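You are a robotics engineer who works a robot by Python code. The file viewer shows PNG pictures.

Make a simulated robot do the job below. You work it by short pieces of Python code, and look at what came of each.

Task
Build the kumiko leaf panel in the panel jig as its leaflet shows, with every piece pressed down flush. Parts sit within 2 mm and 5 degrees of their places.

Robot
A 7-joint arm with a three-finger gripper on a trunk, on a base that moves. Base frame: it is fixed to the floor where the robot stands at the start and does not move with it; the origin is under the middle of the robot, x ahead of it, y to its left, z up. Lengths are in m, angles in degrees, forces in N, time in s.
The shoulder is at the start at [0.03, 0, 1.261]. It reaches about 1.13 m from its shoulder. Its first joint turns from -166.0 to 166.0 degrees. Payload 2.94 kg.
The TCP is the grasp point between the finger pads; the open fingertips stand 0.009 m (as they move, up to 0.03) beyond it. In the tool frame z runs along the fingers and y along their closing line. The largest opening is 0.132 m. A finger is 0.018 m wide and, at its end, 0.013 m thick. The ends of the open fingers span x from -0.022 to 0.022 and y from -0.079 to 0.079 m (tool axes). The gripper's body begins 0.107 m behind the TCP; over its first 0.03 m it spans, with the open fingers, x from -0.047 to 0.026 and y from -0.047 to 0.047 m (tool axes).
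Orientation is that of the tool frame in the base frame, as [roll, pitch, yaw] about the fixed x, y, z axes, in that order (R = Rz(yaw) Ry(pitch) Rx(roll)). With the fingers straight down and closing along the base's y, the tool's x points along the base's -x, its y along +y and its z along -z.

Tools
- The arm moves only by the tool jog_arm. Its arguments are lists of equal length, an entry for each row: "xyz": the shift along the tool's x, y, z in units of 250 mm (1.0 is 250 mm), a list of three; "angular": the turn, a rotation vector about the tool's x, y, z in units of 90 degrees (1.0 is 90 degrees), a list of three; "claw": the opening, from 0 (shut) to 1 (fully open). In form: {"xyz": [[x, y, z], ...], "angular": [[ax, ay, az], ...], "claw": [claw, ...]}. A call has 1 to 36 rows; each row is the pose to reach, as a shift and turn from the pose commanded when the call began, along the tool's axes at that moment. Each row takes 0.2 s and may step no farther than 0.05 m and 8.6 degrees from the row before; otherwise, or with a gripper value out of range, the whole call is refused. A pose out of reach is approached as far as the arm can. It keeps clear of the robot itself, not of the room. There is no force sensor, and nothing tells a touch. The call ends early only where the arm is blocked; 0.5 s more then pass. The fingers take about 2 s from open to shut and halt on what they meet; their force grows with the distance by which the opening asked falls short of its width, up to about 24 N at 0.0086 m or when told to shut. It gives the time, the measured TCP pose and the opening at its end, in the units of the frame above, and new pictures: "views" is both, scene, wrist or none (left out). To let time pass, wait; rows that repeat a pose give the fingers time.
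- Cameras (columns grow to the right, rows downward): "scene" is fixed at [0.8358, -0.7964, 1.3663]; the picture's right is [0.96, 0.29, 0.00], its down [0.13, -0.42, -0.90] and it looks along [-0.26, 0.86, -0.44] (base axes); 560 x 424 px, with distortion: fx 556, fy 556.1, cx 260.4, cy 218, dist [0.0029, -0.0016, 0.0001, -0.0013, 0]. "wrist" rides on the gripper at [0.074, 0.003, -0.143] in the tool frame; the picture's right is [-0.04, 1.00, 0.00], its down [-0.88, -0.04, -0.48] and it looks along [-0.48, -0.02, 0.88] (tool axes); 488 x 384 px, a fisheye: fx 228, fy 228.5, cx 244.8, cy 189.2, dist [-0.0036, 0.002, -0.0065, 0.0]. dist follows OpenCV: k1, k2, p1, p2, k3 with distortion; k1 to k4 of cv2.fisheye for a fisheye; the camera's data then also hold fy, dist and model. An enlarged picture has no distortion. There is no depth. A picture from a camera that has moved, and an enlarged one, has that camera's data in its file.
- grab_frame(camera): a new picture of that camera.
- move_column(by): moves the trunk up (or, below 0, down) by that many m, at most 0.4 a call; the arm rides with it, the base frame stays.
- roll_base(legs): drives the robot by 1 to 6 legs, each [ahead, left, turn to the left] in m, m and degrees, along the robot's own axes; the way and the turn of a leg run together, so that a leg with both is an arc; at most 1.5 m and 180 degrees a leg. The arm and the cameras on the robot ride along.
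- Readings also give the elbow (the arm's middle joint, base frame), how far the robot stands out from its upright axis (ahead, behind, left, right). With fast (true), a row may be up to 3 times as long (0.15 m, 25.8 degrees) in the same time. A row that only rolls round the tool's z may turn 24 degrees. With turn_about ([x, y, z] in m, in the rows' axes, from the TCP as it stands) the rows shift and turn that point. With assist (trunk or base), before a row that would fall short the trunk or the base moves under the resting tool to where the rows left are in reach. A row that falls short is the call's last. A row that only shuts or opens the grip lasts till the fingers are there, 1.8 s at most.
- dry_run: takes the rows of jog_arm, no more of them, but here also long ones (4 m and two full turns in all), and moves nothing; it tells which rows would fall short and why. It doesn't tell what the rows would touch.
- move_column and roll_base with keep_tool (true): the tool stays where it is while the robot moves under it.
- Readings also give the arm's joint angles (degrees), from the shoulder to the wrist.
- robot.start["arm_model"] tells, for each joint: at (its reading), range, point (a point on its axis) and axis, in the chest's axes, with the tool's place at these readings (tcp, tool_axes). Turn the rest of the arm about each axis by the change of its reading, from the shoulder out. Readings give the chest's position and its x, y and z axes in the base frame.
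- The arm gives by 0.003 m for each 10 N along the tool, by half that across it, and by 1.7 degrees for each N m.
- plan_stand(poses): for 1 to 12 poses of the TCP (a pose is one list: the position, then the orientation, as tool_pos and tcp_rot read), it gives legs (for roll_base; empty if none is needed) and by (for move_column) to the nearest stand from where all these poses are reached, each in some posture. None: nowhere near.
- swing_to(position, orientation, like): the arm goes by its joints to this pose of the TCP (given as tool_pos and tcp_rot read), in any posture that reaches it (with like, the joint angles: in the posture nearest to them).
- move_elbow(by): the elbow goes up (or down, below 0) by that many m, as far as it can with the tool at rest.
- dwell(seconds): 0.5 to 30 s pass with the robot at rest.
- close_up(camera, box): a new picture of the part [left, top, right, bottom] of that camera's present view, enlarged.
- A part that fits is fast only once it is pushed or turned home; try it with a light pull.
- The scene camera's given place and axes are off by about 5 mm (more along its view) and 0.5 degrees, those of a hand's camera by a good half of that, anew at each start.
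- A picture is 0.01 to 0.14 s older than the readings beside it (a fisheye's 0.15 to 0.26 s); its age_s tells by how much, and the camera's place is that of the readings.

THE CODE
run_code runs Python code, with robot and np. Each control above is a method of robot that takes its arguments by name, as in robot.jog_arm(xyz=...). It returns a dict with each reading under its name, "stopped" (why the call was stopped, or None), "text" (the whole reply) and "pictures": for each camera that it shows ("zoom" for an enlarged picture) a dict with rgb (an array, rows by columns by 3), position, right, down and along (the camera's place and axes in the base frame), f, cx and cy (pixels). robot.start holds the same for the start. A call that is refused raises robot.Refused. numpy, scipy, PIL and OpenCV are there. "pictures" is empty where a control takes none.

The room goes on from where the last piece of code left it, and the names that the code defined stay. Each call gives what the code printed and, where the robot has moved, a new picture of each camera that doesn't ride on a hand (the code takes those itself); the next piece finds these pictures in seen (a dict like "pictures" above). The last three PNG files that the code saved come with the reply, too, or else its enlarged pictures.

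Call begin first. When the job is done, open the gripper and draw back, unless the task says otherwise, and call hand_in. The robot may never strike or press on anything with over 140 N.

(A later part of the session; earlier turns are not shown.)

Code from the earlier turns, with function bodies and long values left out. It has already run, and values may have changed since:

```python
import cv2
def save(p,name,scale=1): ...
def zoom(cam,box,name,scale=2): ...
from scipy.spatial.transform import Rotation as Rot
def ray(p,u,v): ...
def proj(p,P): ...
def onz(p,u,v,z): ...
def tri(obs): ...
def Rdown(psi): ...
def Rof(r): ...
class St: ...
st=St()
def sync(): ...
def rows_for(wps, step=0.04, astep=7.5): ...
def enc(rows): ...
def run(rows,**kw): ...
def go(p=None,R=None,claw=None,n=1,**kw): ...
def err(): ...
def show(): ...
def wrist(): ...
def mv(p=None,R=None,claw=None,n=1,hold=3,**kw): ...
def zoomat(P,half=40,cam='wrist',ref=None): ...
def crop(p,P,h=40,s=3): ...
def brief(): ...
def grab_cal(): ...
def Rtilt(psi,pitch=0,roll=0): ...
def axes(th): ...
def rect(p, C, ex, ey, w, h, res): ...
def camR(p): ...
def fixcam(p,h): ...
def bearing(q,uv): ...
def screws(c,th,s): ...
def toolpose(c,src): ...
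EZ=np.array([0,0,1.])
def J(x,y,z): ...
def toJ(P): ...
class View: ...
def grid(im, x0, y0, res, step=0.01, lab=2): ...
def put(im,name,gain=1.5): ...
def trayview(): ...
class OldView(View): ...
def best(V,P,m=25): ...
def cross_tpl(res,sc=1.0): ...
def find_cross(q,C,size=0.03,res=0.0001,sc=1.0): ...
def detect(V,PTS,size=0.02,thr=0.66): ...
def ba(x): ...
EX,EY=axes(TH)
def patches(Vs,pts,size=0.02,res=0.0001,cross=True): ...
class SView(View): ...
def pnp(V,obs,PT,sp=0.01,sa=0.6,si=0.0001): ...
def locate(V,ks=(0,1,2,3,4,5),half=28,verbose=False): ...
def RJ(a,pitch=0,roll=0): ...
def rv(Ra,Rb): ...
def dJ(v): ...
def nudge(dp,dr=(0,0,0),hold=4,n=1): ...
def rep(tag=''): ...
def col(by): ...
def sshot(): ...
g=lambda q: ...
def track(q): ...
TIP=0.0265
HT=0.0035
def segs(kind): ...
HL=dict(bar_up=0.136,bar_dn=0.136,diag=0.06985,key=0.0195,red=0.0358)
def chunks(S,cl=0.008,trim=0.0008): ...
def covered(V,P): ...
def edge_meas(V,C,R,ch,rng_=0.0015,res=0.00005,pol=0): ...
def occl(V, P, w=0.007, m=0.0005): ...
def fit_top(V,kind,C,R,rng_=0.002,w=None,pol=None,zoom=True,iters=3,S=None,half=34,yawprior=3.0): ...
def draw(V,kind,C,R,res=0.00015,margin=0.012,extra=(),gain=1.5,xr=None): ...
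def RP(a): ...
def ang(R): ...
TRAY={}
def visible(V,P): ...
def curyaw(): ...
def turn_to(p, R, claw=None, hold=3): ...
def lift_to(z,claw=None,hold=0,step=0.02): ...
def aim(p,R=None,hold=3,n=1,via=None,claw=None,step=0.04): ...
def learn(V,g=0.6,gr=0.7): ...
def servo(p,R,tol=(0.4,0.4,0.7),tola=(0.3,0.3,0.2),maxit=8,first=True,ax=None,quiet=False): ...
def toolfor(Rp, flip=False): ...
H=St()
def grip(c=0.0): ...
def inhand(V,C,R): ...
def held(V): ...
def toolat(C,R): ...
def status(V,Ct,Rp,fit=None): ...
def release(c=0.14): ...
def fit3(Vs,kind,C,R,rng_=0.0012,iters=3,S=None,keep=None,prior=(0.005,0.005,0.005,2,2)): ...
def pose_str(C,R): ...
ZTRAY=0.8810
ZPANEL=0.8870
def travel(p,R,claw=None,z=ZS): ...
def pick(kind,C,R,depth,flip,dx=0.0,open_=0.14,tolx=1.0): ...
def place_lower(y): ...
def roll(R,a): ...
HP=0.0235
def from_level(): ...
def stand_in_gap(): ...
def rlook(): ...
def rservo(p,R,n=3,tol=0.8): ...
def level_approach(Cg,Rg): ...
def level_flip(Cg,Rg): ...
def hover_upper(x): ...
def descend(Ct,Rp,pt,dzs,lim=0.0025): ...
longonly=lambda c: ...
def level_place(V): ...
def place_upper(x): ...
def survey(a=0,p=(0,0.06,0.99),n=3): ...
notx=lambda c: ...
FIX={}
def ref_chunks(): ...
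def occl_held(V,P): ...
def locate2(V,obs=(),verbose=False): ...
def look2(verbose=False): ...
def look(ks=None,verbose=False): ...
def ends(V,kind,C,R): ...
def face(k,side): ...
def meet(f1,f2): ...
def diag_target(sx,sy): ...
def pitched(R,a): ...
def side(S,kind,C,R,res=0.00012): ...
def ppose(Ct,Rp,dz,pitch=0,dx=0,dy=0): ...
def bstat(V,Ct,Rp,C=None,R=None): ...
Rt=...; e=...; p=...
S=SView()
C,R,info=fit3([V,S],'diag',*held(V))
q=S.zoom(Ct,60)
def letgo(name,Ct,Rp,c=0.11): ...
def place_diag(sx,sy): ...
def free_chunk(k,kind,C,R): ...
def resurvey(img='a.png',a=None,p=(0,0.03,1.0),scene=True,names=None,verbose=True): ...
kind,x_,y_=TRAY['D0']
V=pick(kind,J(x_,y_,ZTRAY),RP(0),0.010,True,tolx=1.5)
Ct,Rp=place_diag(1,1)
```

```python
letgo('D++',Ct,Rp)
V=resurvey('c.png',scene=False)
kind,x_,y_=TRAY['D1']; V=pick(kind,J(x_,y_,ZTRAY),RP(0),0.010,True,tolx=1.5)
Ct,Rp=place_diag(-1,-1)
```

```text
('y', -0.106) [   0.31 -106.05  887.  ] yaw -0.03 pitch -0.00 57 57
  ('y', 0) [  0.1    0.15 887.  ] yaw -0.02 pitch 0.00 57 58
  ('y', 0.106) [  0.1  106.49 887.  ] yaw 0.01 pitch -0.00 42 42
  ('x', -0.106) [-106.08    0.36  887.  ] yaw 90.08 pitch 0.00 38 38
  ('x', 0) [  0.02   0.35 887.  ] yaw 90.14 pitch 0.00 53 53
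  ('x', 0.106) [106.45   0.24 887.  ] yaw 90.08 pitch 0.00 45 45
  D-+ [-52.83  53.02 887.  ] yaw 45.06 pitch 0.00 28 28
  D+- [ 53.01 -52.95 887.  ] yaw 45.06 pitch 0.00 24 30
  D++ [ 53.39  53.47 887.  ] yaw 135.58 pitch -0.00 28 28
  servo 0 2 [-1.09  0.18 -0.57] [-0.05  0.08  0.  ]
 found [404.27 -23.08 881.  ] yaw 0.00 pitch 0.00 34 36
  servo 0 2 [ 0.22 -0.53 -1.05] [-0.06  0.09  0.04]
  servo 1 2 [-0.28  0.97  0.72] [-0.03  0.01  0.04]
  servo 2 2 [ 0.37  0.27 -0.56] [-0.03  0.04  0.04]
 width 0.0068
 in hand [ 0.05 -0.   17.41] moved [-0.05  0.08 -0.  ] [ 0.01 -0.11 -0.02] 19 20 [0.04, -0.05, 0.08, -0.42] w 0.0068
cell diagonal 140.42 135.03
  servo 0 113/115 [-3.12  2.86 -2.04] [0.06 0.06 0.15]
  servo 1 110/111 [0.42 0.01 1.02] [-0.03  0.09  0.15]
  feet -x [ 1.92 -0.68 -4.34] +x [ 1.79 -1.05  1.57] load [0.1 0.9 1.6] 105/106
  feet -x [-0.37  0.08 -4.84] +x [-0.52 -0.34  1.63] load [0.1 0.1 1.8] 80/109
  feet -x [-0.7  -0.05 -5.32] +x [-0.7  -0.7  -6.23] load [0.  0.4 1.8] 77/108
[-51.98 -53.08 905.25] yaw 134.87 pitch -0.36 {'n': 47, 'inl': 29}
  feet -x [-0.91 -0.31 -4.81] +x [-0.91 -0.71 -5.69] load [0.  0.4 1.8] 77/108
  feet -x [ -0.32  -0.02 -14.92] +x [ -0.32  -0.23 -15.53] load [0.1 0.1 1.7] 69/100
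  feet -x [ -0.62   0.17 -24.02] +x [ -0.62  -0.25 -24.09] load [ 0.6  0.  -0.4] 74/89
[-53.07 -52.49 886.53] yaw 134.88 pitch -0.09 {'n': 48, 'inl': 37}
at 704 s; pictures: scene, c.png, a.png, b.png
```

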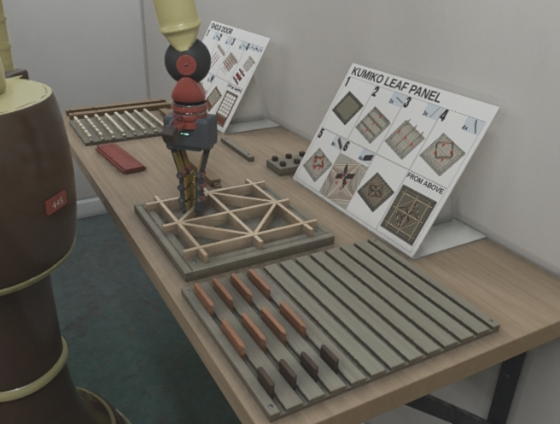

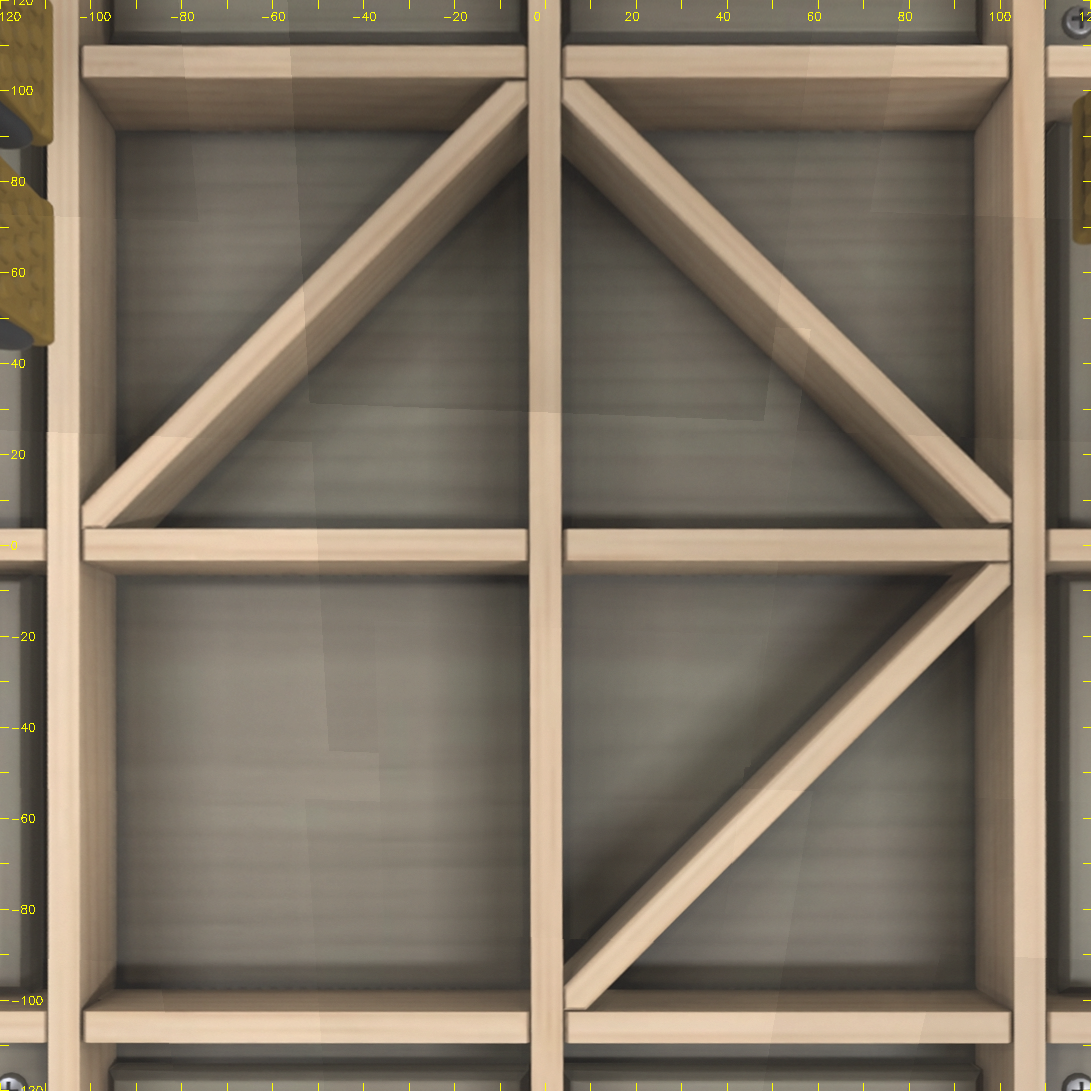

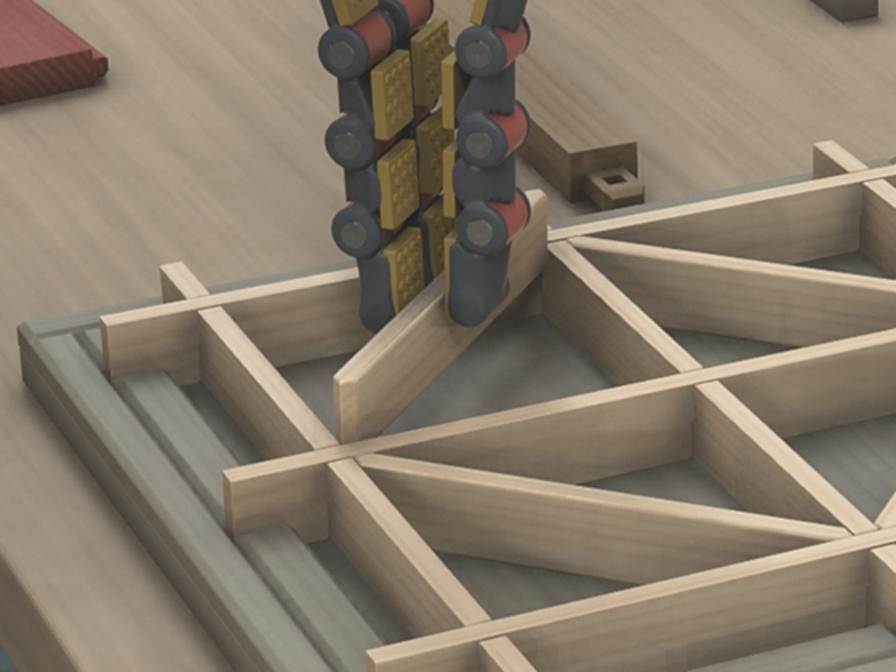

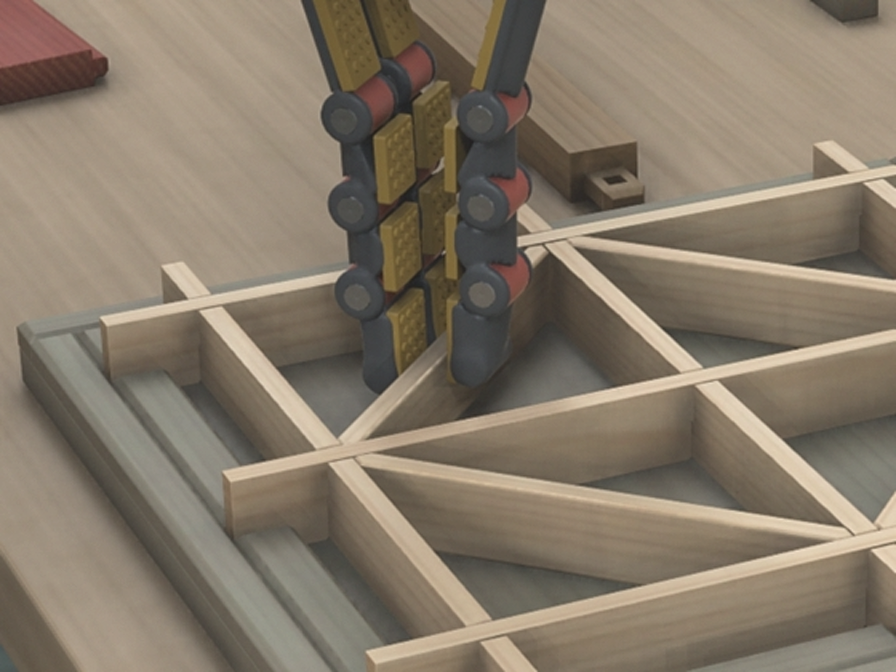

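```python
letgo('D--',Ct,Rp)
V=resurvey('c.png',scene=True)
kind,x_,y_=TRAY['R6']; V=pick(kind,J(x_,y_,ZTRAY),RP(0),0.0062,True,tolx=1.5)
print(ends(V,kind,*held(V))); C,R=held(V); V.zoom(C-EX*0.025,28); V.zoom(C+EX*0.025,28); put(draw(V,kind,C,R,res=0.00007),'a.png',1)
S=SView(); q=S.zoom(held(V)[0]-EZ*0.012,46); put(cv2.resize(q['rgb'],None,fx=2,fy=2,interpolation=cv2.INTER_CUBIC),'b.png',1.3)
```

```text
('y', -0.106) [   0.45 -106.55  887.08] yaw 0.01 pitch 0.01 112 112
  ('y', 0) [  0.09  -0.16 886.78] yaw 0.03 pitch 0.10 113 116
  ('y', 0.106) [  0.38 106.07 886.86] yaw -0.00 pitch 0.08 96 99
  ('x', -0.106) [-105.96   -0.22  886.93] yaw 90.02 pitch 0.02 86 87
  ('x', 0) [  0.43  -0.32 887.01] yaw 89.96 pitch 0.03 107 107
  ('x', 0.106) [106.56  -0.3  887.11] yaw 90.00 pitch 0.02 97 97
  D-+ [-52.9   53.1  886.76] yaw 44.97 pitch 0.11 42 56
  D+- [ 53.29 -53.22 886.78] yaw 45.09 pitch 0.02 40 60
  D++ [ 53.35  53.43 886.52] yaw 135.13 pitch -0.02 54 58
  D-- [-52.89 -52.91 886.44] yaw 134.77 pitch 0.02 53 58
  servo 0 4 [-2.11 -3.73 -2.83] [-0.27  0.04  0.02]
  servo 1 4 [-0.1   1.79  0.17] [-0.2   0.08 -0.03]
 found [235.36 -54.92 881.  ] yaw -0.03 pitch 0.00 16 20
  servo 0 3 [-1.2   0.3   0.61] [-0.21  0.09 -0.02]
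 width 0.0066
 in hand [ 0.38 -0.14 20.39] moved [ 0.12 -0.19 -0.  ] [ 0.16 -0.11 -0.84] 6 8 [0.3, 0.02, -0.03] w 0.0066
[([-35.1, -1.8], np.float64(-0.3), np.float64(3.4)), ([31.6, -1.8], np.float64(-0.02), np.float64(12.3)), ([31.6, 1.8], np.float64(-0.79), np.float64(5.2)), ([-35.1, 1.8], np.float64(0.03), np.float64(4.5))]
at 722 s; pictures: scene, c.png, a.png, b.png
```

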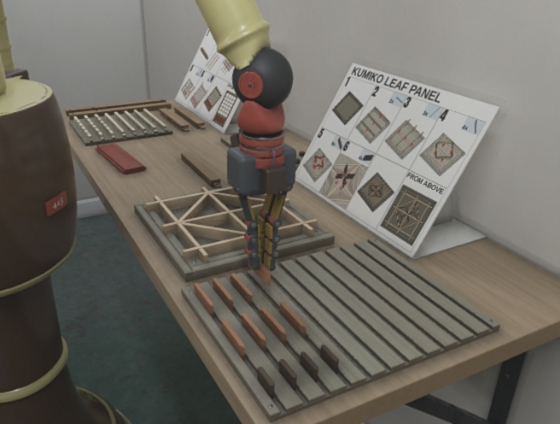

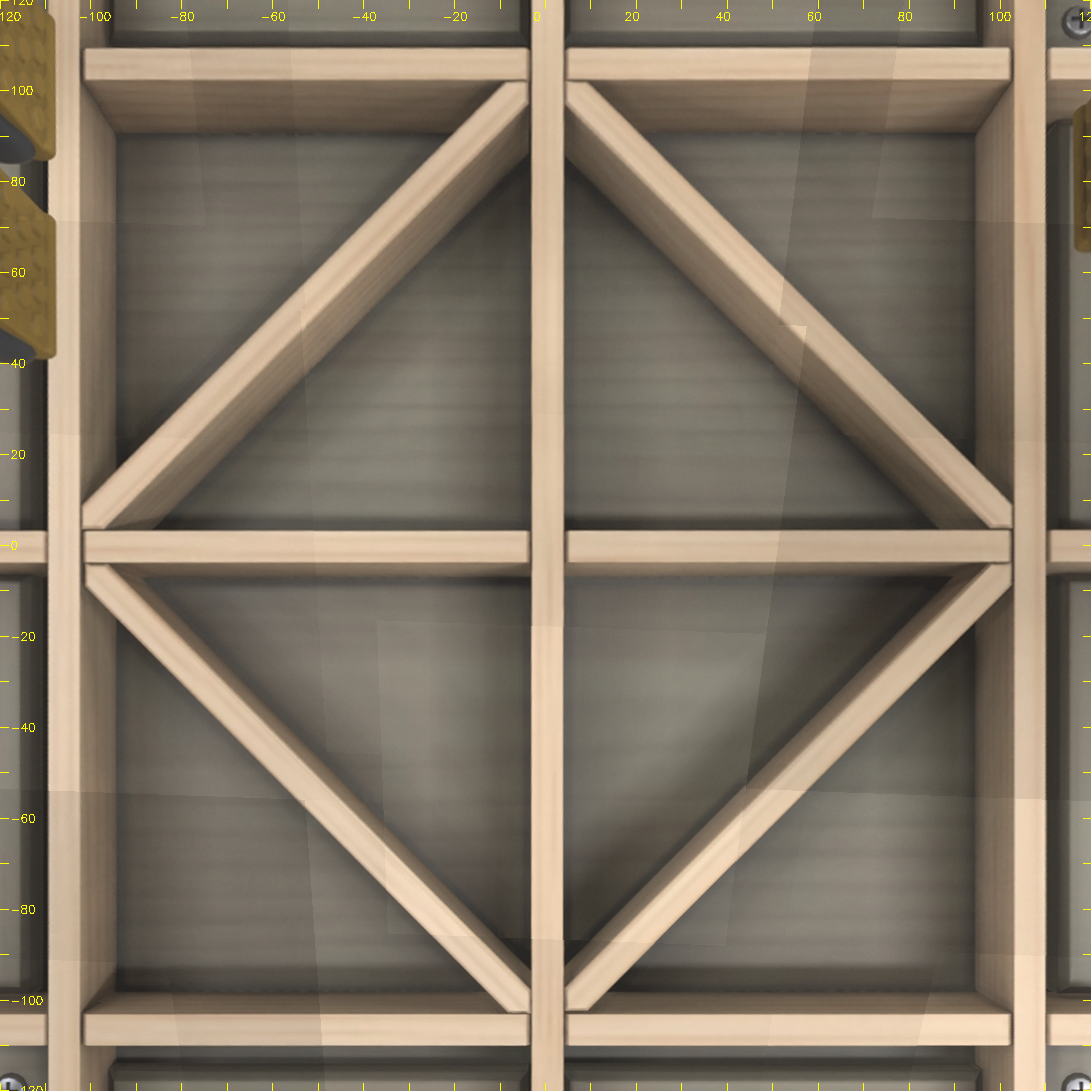

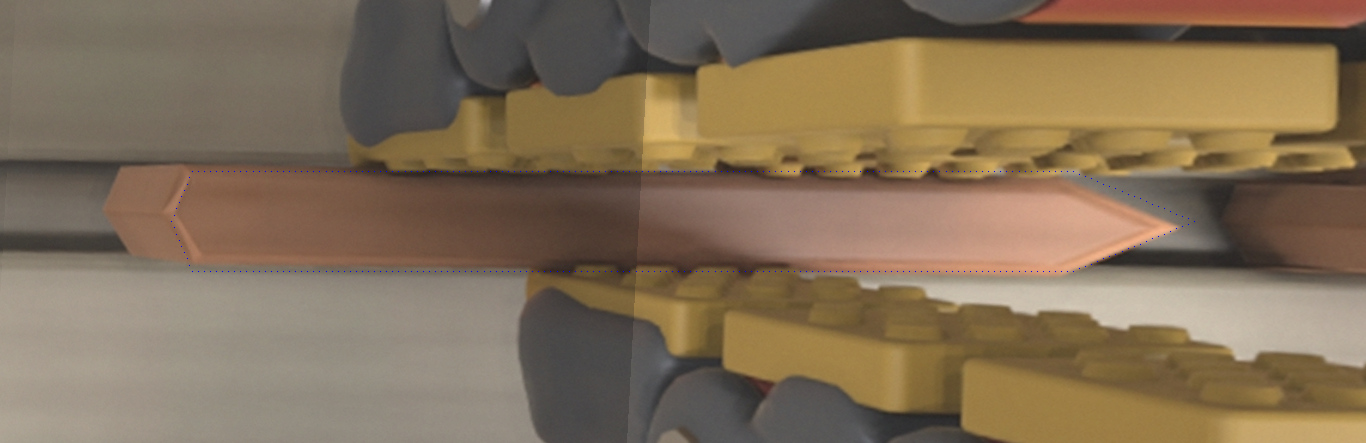

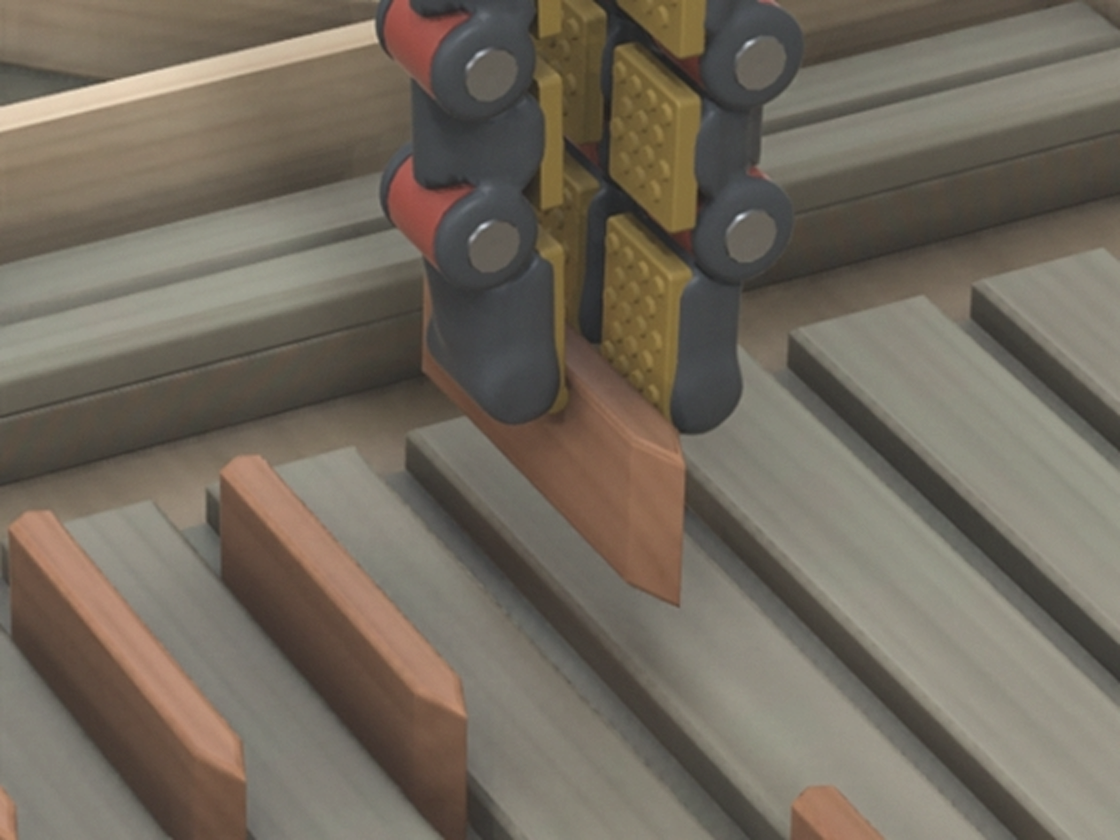

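```python
def square_in_hand(V,flip):
    # the pads set y, yaw and roll; keep x, z and pitch
    F=toolfor(np.eye(3),flip); r=Rot.from_matrix(H.R@F).as_rotvec()
    H.R=Rot.from_rotvec([0,r[1],np.radians(-0.05)]).as_matrix()@F; H.t[1]=-0.00007
    C,R=held(V); ch=[c for c in chunks(segs(H.kind),cl=0.02) if abs(c[2][0])>0.3]
    for s in(-1,1):
        P=C+R[:,0]*s*(HL[H.kind]-0.004)
        if best(V,P,50) is None: V.zoom(P,30)
    M=edge_meas(V,C,R,ch,0.0008,pol=0); dx=np.array([m[0]/c[2][0] for c,m in zip(ch,M)])
    print(' end offsets',np.round(dx*1000,2),[round(c[0][0]*1000) for c in ch],np.round(M[:,1],1))
    return dx
dx=square_in_hand(V,True); print(H.t*1000)
put(draw(V,kind,*held(V),res=0.00007),'a.png',1)
def tri_pts(sx,sy):
    fx=face(('x',0),sx*EX); fy=face(('y',0),sy*EY); fd=face('D'+'+-'[sx<0]+'+-'[sy<0],-(sx*EX+sy*EY))
    O=meet(fx,fy);A=meet(fx,fd);B=meet(fy,fd); a,b,c=[np.linalg.norm(v) for v in (A-B,O-B,O-A)]
    return O,A,B,(a*O+b*A+c*B)/(a+b+c)
for q_ in [(1,1),(-1,1),(-1,-1),(1,-1)]:
    O,A,B,I=tri_pts(*q_); print(q_,[np.round(toJ(P)[:2]*1000,2) for P in (O,A,B,I)],[round(np.linalg.norm(P-I)*1000,2) for P in (O,A,B)])
```

```text
end offsets [ 0.16 -0.86 -1.2   0.19] [-35, 32, 32, -35] [ 3.3 13.   5.2  4.3]
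[ 0.382  -0.07   20.3893]
(1, 1) [array([3.93, 3.34]), array([ 3.99, 97.63]), array([98.65,  3.39]), array([31.64, 31.04])] [np.float64(39.18), np.float64(72.1), np.float64(72.49)]
(-1, 1) [array([-3.07,  3.33]), array([-3.01, 97.99]), array([-97.81,   3.28]), array([-30.78,  31.05])] [np.float64(39.19), np.float64(72.47), np.float64(72.55)]
(-1, -1) [array([-3.07, -3.67]), array([ -3.13, -98.09]), array([-96.75,  -3.72]), array([-30.64, -31.23])] [np.float64(38.99), np.float64(72.29), np.float64(71.61)]
(1, -1) [array([ 3.93, -3.66]), array([  3.87, -97.84]), array([97.81, -3.61]), array([ 31.44, -31.18])] [np.float64(38.91), np.float64(72.13), np.float64(71.86)]
at 722 s; pictures: a.png
```

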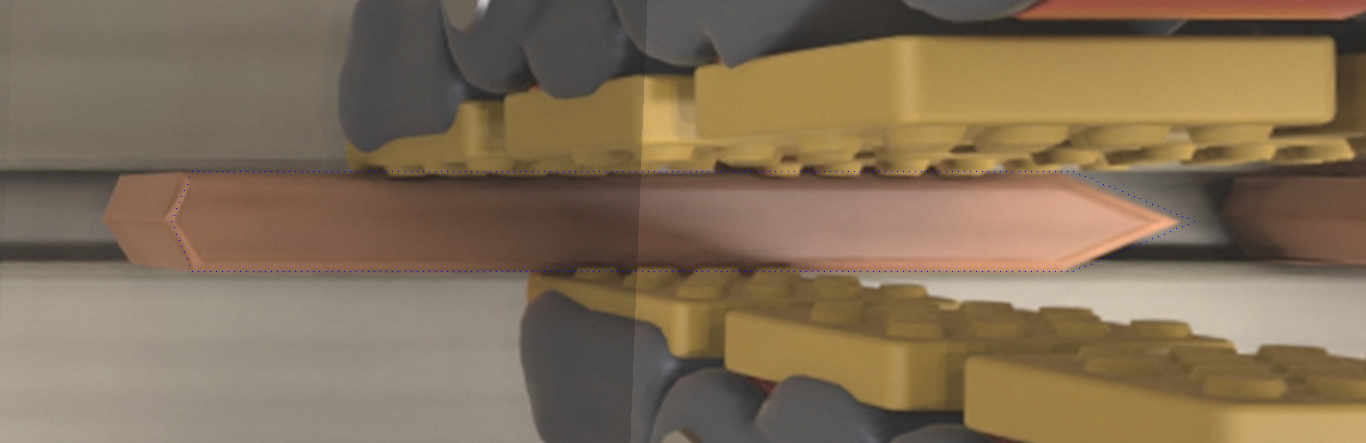

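```python
_segs0=segs
def segs(kind):
    h=HT
    if kind=='red':
        L=0.0354; P=[(-L,0),(-L+0.00145,-h),(L-0.00845,-h),(L,0),(L-0.00845,h),(-L+0.00145,h)]; return list(zip(P,P[1:]+P[:1]))
    return _segs0(kind)
HL['red']=0.0354
H.t[0]+=0.00007
def red_target(sx,sy,which):
    O,A,B,I=tri_pts(sx,sy); T=A if which=='A' else B; d=T-I; Lf=np.linalg.norm(d); d/=Lf
    gap=Lf-2*HL['red']; print('gap',round(gap*1000,2))
    return T-d*(HL['red']+0.45*gap),RP(np.degrees(np.arctan2(d@EY,d@EX)))
def tipclear(V): return (V.tp+V.tR[:,2]*TIP)[2]-ZPANEL
def shot(P,name,half=50,k=1.6):
    S=SView(); q=S.zoom(P,half); put(cv2.resize(q['rgb'],None,fx=k,fy=k,interpolation=cv2.INTER_CUBIC),name,1.4); return S
def place_red(Ct,Rp):
    PI=-4.0
    p,Rt=toolat(*ppose(Ct,Rp,HP+0.0065,PI,-0.0025)); travel(p,Rt)
    V=servo(p,Rt,tol=(1.0,0.7,1.0),tola=(0.4,0.5,0.35),maxit=5)
    p,Rt=toolat(*ppose(Ct,Rp,HP+0.0001,PI,-0.0025)); aim(p,n=3); V=look(); e=bstat(V,Ct,Rp); learn(V,0.4,0)
    dx,dy=0.0003,0
    for i in range(5):
        p,Rt=toolat(*ppose(Ct,Rp,HP+0.0001,PI,dx,dy)); aim(p,n=2); V=look(); e=bstat(V,Ct,Rp)
        if e[1][0]>-0.3 and abs(e[0][1])<0.7: break
        if e[1][0]<=-0.3: dx-=e[1][0]/1000
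        if abs(e[0][1])>=0.7: dy-=0.7*e[0][1]/1000
    p,Rt=toolat(*ppose(Ct,Rp,HP-0.004,0,dx,dy)); aim(p,Rt,n=4); V=look(); e=bstat(V,Ct,Rp); learn(V,0.4,0)
    shot(Ct+EZ*0.005,'a.png')
    assert e[0][2]<-2 and e[1][2]<-2
    return V
def finish_held(Ct,Rp,tolx=(-0.5,0.7),toly=0.45,n=6):
    dz=TIP-H.t[2]+0.0016; dx=dy=0
    for i in range(n):
        p,Rt=toolat(*ppose(Ct,Rp,dz,0,dx,dy)); aim(p,n=4 if i==0 else 1); V=look(); e=bstat(V,Ct,Rp); c=tipclear(V); print('   tips above',round(c*1000,2))
        ex=e[0][0]; ey=e[0][1]
        if tolx[0]<ex<tolx[1] and abs(ey)<toly and 0.0006<c<0.003: break
        dx-=0.6*ex/1000; dy-=0.6*ey/1000; dz-=0.6*(c-0.0016)
    return V
Ct,Rp=red_target(1,1,'A'); V=place_red(Ct,Rp); V=finish_held(Ct,Rp)
shot(Ct,'b.png'); put(draw(V,'red',*held(V),res=0.0001,margin=0.03),'c.png',1)
```

```text
gap 1.3
  servo 0 120/134 [0.11 3.92 1.5 ] [-0.19 -0.02  0.14]
  servo 1 122/138 [-1.83 -1.24  0.76] [-0.27  0.08  0.14]
  servo 2 122/139 [-1.02 -1.67  0.02] [-0.27  0.07  0.14]
  servo 3 127/140 [-1.02  0.24 -0.54] [-0.26  0.07  0.14]
  servo 4 120/139 [-0.75  0.96  0.16] [-0.25  0.06  0.14]
  feet -x [-1.92  1.52  2.7 ] +x [-2.1   1.35 -2.34] load [-0.6 -1.2 -0.1] 118/133
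  feet -x [-0.13  0.65  2.96] +x [-0.31  0.48 -2.09] load [ 0.4 -0.3 -0.3] 118/135
  feet -x [1.19 0.05 2.95] +x [ 1.   -0.09 -2.27] load [-0.7  0.4 -0.2] 122/135
  feet -x [ 0.23 -0.35 -3.5 ] +x [ 0.23 -0.54 -3.86] load [ 0.1  0.5 -0.3] 118/127
  feet -x [ -0.16   0.35 -15.67] +x [ -0.17   0.2  -16.16] load [-0.1 -0.1  0.1] 89/117
   tips above 1.47
at 738 s; pictures: scene, a.png, b.png, c.png
```

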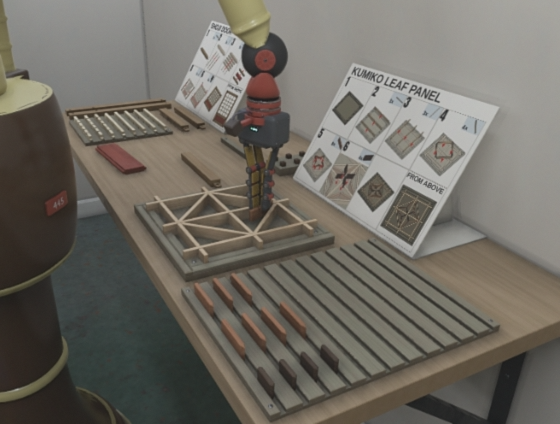

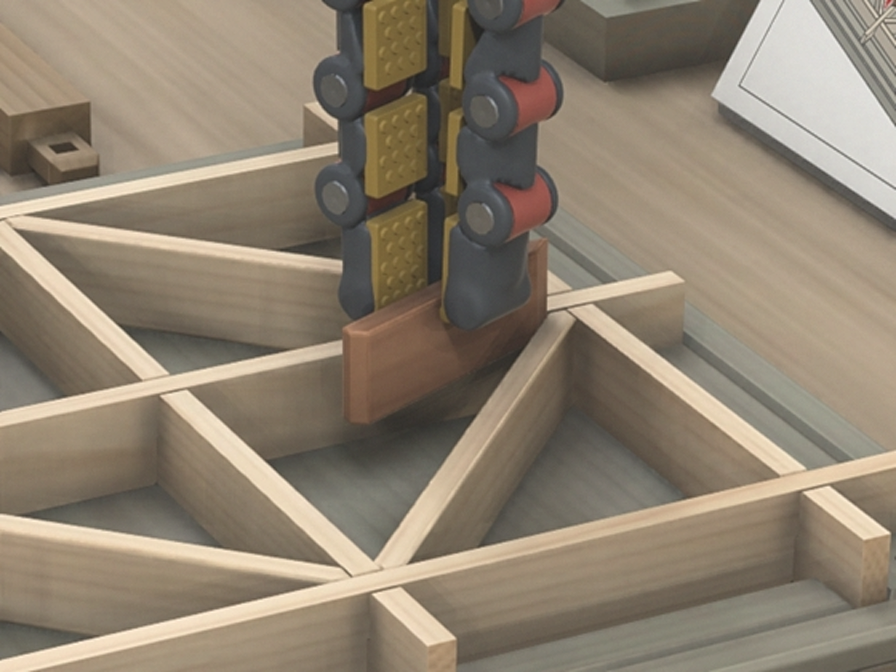

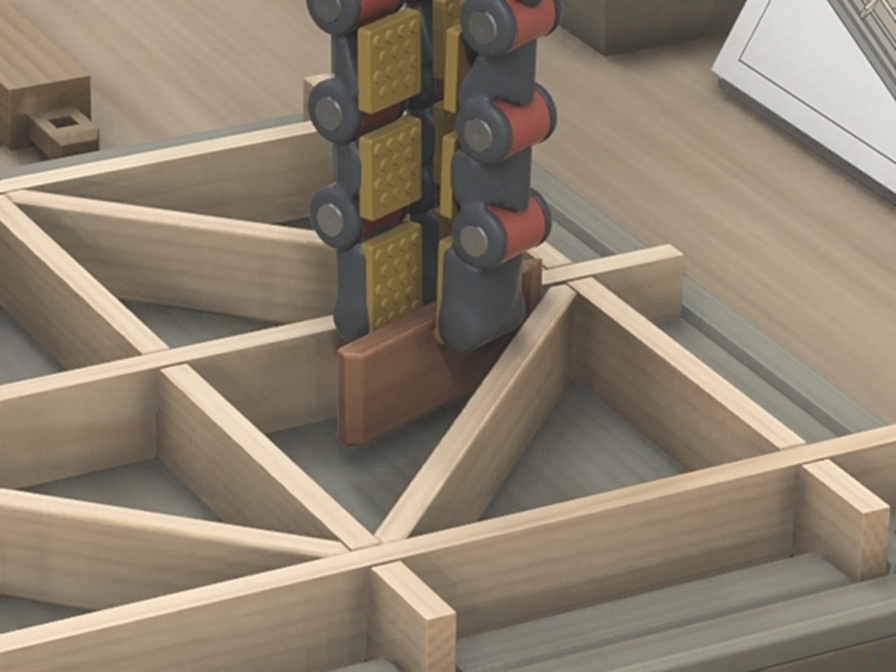

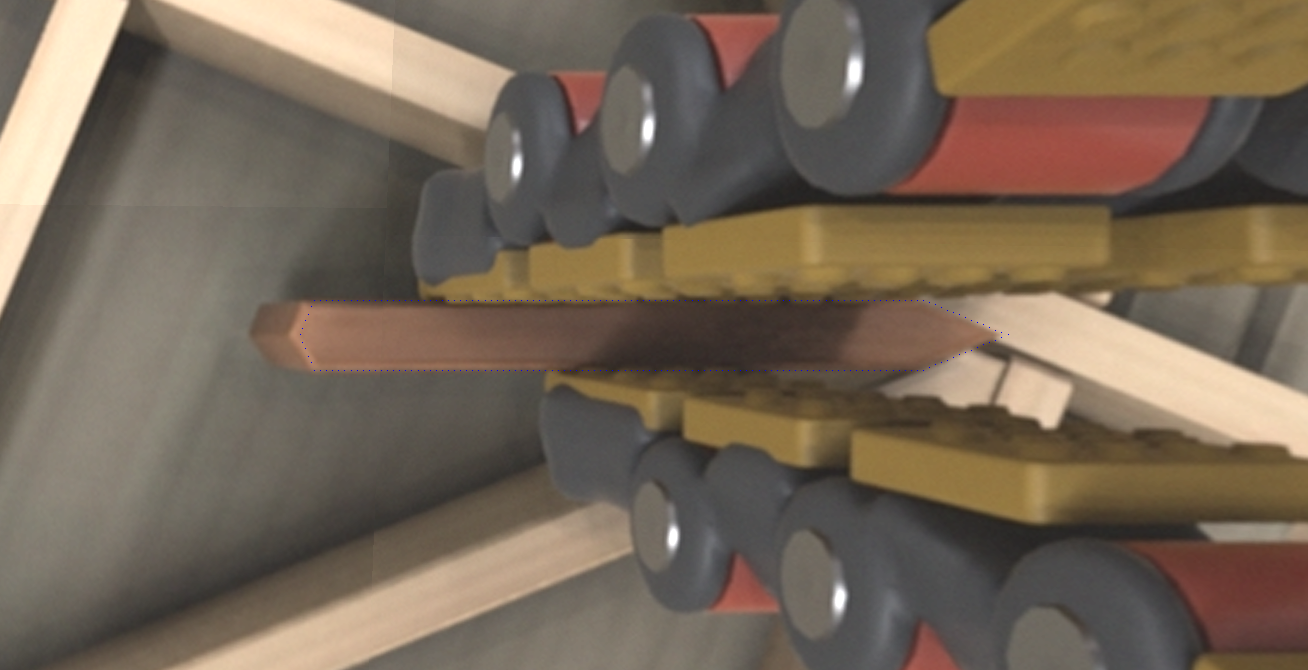

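```python
def drop(name,Ct,Rp,img='a.png'):
    release(0.085); kind=H.kind; H.kind=None
    nudge(EZ*0.012,n=2,hold=0); nudge(EZ*0.028,hold=0); mv(None,None,0.5,hold=2)
    V=look(); learn(V,0.5,0); S=SView(); FIX[name]=(kind,Ct,Rp)
    for s in(-1,1): V.zoom(Ct+Rp[:,0]*s*HL[kind]*0.7,30)
    C,R,info=fit_top(V,kind,Ct,Rp,rng_=0.0015); e=Rp.T@(C-Ct)*1000; a=(ang(R)-ang(Rp)+180)%360-180
    print(name,'off target',np.round(e,2),'yaw',round(a,2),info)
    C3,R3,i3=fit3([V,S],kind,C,R,keep=free_chunk(name,kind,C,R)); print('  two views',pose_str(C3,R3),i3)
    FIX[name]=(kind,C,R)
    put(np.vstack([draw(V,kind,C,R,res=0.0001,margin=0.016),draw(S,kind,C,R,res=0.0001,margin=0.016)]),img,1)
    return V
V=drop('R++A',Ct,Rp); shot(Ct,'b.png')
```

```text
R++A off target [-0.85  0.59  0.  ] yaw -1.19 {'n': 18, 'inl': 17, 'rx': [0.63, 0.11, 0.04, 0.06], 'dw': np.float64(-0.05)}
  two views [ 17.53  63.49 886.86] yaw 111.33 pitch -0.06 {'n': 28, 'inl': 23}
at 745 s; pictures: scene, a.png, b.png
```

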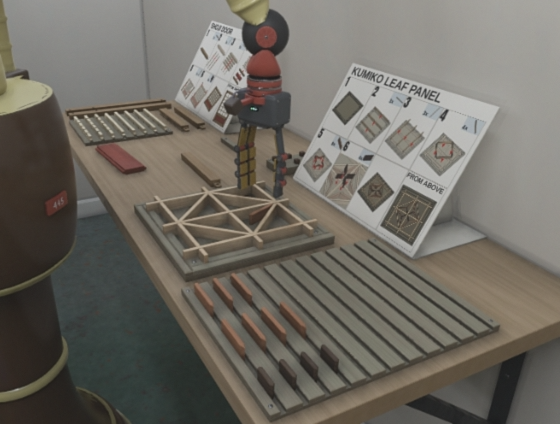

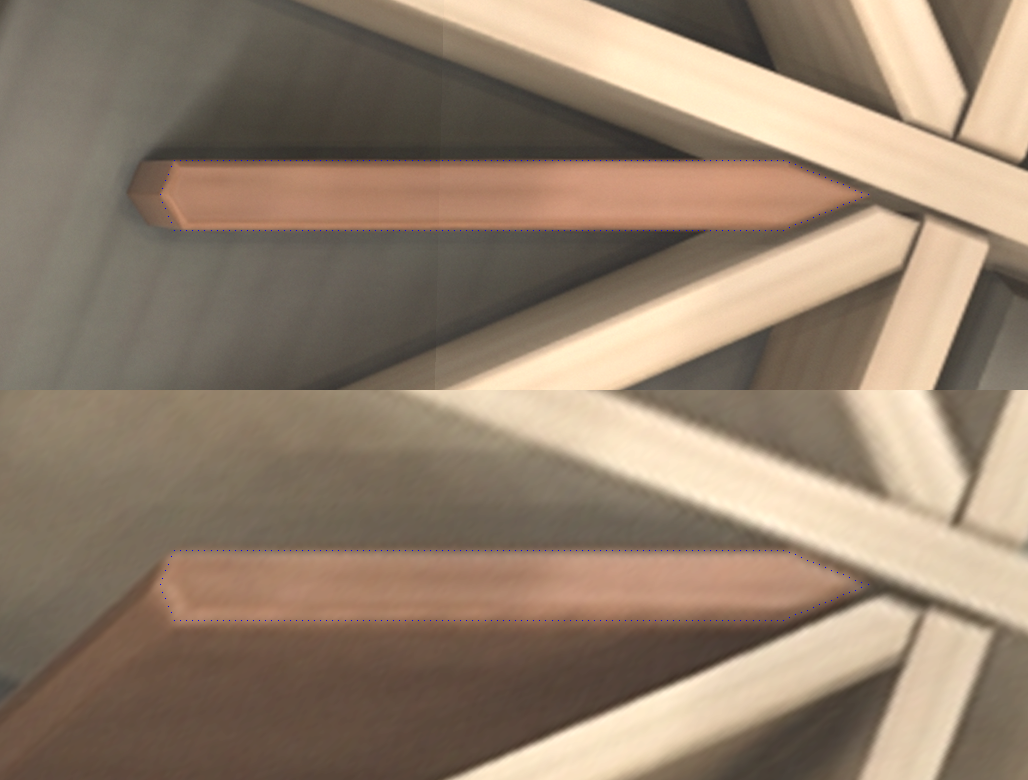

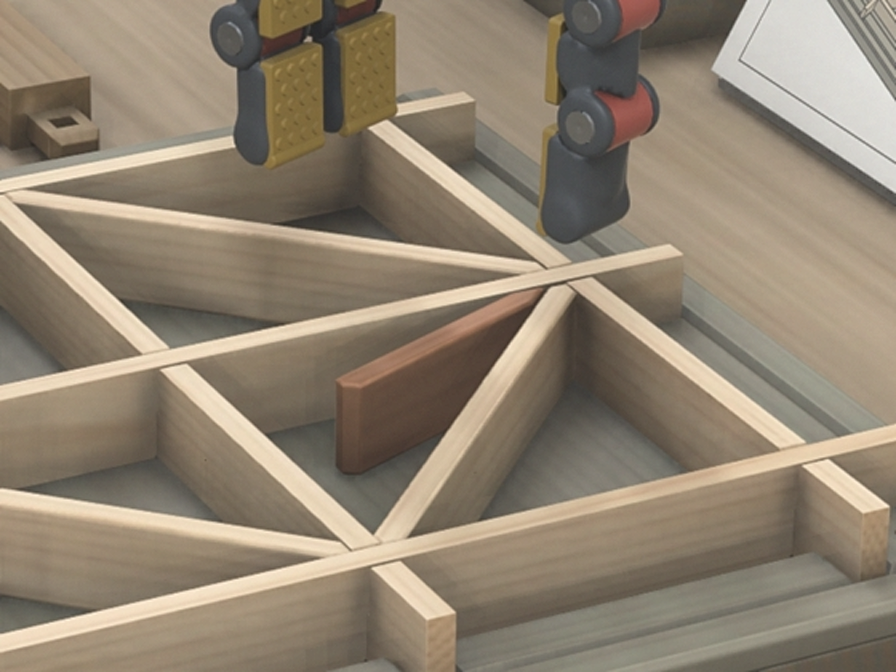

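```python
def pick_small(name,flip,depth=0.0062):
    kind,x_,y_=TRAY[name]; C=J(x_,y_,ZTRAY); R=RP(0); Rt=toolfor(R,flip)
    tgt=lambda C: C+Rt[:,1]*(-H.y0)+EZ*(TIP-depth)
    pt=tgt(C); travel(pt,Rt,0.14)
    V=servo(pt+EZ*(depth+0.006),Rt,tol=(2,2,2),tola=(0.6,0.4,0.6),maxit=3,quiet=True)
    C,R2,info=fit_top(V,kind,C,R,yawprior=0.2); print(' found',pose_str(C,R2),info['inl'],info['n'],V.ok); pt=tgt(C)
    assert np.linalg.norm(C-J(x_,y_,ZTRAY))<0.002
    V=servo(pt,Rt,tol=(1.5 if kind=='red' else 1.0,0.8,0.6),tola=(0.6,0.4,0.6),maxit=6,quiet=True)
    w=grip(); assert 0.005<w<0.009
    V=look(); inhand(V,C,R); H.kind=kind
    lift_to(st.p[2]+0.028,step=0.008,hold=3); V=look(); dx=square_in_hand(V,flip)
    C,R=held(V); ch=[c for c in chunks(segs(kind),cl=0.02) if abs(c[2][0])>0.3]
    par=np.array([0.0007*((V.o-(C+R[:,:2]@c[0]))@R[:,0])/0.171 for c in ch]); d=np.median(dx-par); print(' x correction',round(d*1000,2),np.round((dx-par)*1000,2))
    if abs(d)<0.0008: inhand(V,C+R[:,0]*d,R)
    print(' in hand',np.round(H.t*1000,2),'w',st.last['gripper_width'])
    return V
V=pick_small('R7',True); put(draw(V,'red',*held(V),res=0.0001),'c.png',1)
Ct,Rp=red_target(1,1,'B'); V=place_red(Ct,Rp); V=finish_held(Ct,Rp)
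shot(Ct,'b.png')
```

```text
found [339.78 -55.01 881.  ] yaw -0.13 pitch 0.00 17 18 3
 end offsets [0.5  0.14 0.04 0.55] [-35, 31, 31, -35] [ 2.8 12.1  4.3  4.5]
 x correction 0.61 [0.66 0.56 0.46 0.71]
 in hand [-0.82 -0.07 19.83] w 0.0069
gap 1.69
  servo 0 101/139 [-0.14 -3.02  0.64] [ 0.17 -0.06  0.1 ]
  servo 1 104/136 [-0.58  1.75  1.46] [0.26 0.04 0.12]
  servo 2 103/136 [1.34 0.35 0.36] [ 0.2  -0.08  0.09]
  servo 3 103/136 [ 0.48  0.26 -0.11] [ 0.18 -0.07  0.1 ]
  feet -x [-1.15 -0.19  1.52] +x [-1.33 -0.36 -3.53] load [-1.3  0.1  1.1] 99/131
  feet -x [0.77 0.18 2.14] +x [ 0.61  0.03 -2.72] load [-0.3 -0.4  0.4] 96/131
  feet -x [-0.42  0.63 -3.51] +x [-0.42  0.68 -3.74] load [ 0.6 -0.8 -0.4] 105/127
  feet -x [  0.83   0.06 -14.84] +x [  0.83   0.15 -15.17] load [-1.  -0.2 -0.2] 101/117
   tips above 1.83
  feet -x [  0.38  -0.02 -15.61] +x [  0.38  -0.04 -15.94] load [-1.1 -0.2  0.4] 106/118
   tips above 1.06
at 772 s; pictures: scene, c.png, a.png, b.png
```

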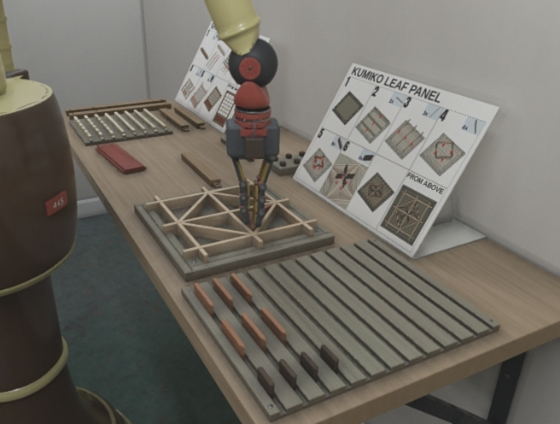

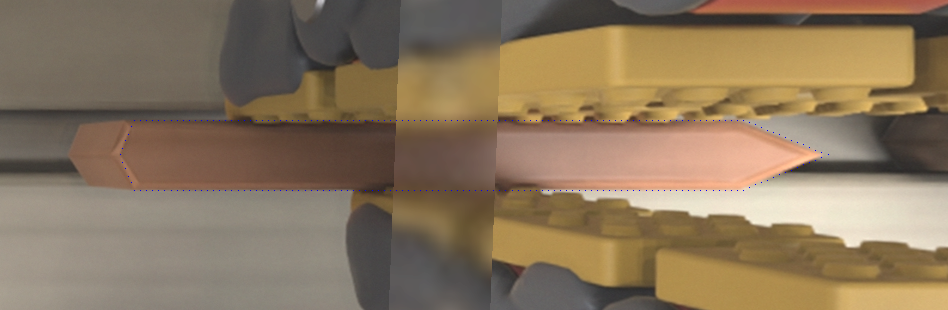

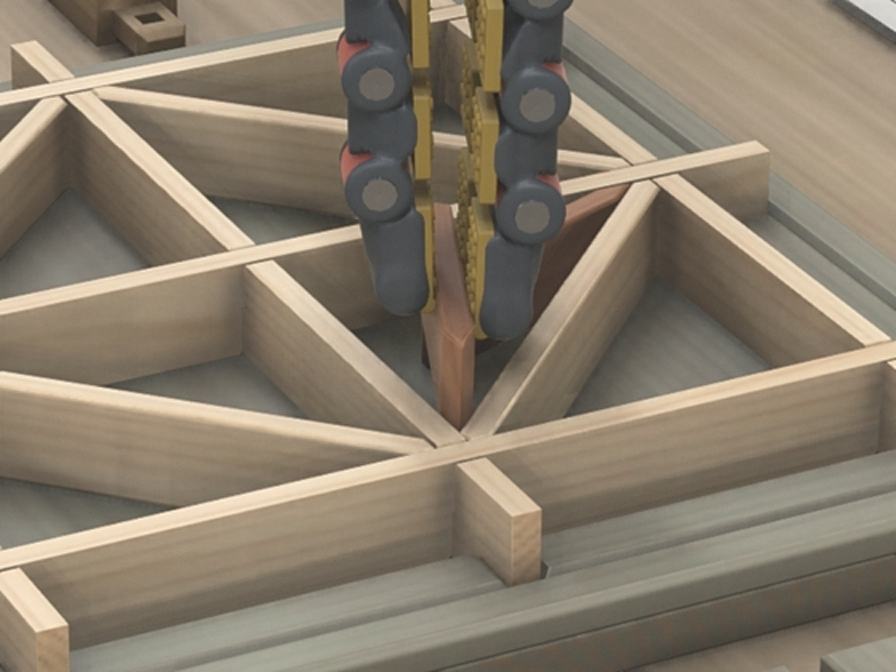

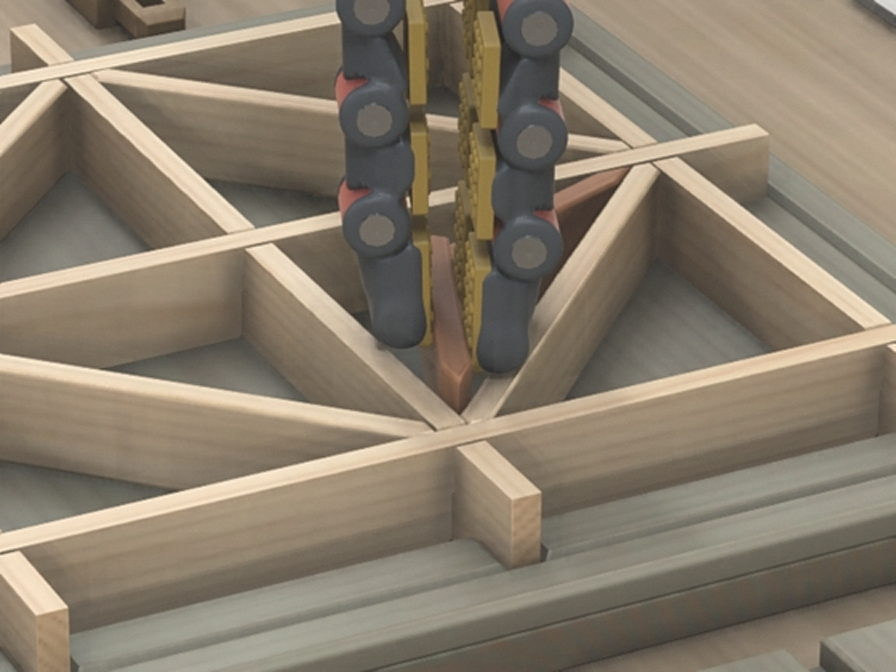

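```python
V=drop('R++B',Ct,Rp)
def joint_view(V,sx,sy,size=0.06,res=0.00007):
    O,A,B,I=tri_pts(sx,sy); M=(O+I)/2; V.zoom(I,28); V.zoom(O,28)
    im=np.clip(V.rect(M,EX,EY,size,size,res)*1.5,0,255).astype(np.uint8); n=im.shape[0]
    d=(I-O)/np.linalg.norm(I-O); R=RP(np.degrees(np.arctan2(d@EY,d@EX)))
    for a,b in segs('key'):
        for t in np.linspace(0,1,int(np.linalg.norm(np.subtract(a,b))/res/6)+2):
            P=R[:,:2]@(np.array(a)+t*np.subtract(b,a)); im[int(round(-(P@EY)/res+(n-1)/2)),int(round((P@EX)/res+(n-1)/2))]=[0,0,255]
    return im
put(joint_view(V,1,1),'b.png',1)
```

```text
R++B off target [0.9  0.22 0.  ] yaw -0.41 {'n': 18, 'inl': 17, 'rx': [-0.04, -0.05, -0.03, -0.49], 'dw': np.float64(-0.05)}
  two views [ 65.98  17.04 884.5 ] yaw -22.84 pitch -4.21 {'n': 26, 'inl': 21}
at 776 s; pictures: scene, a.png, b.png
```

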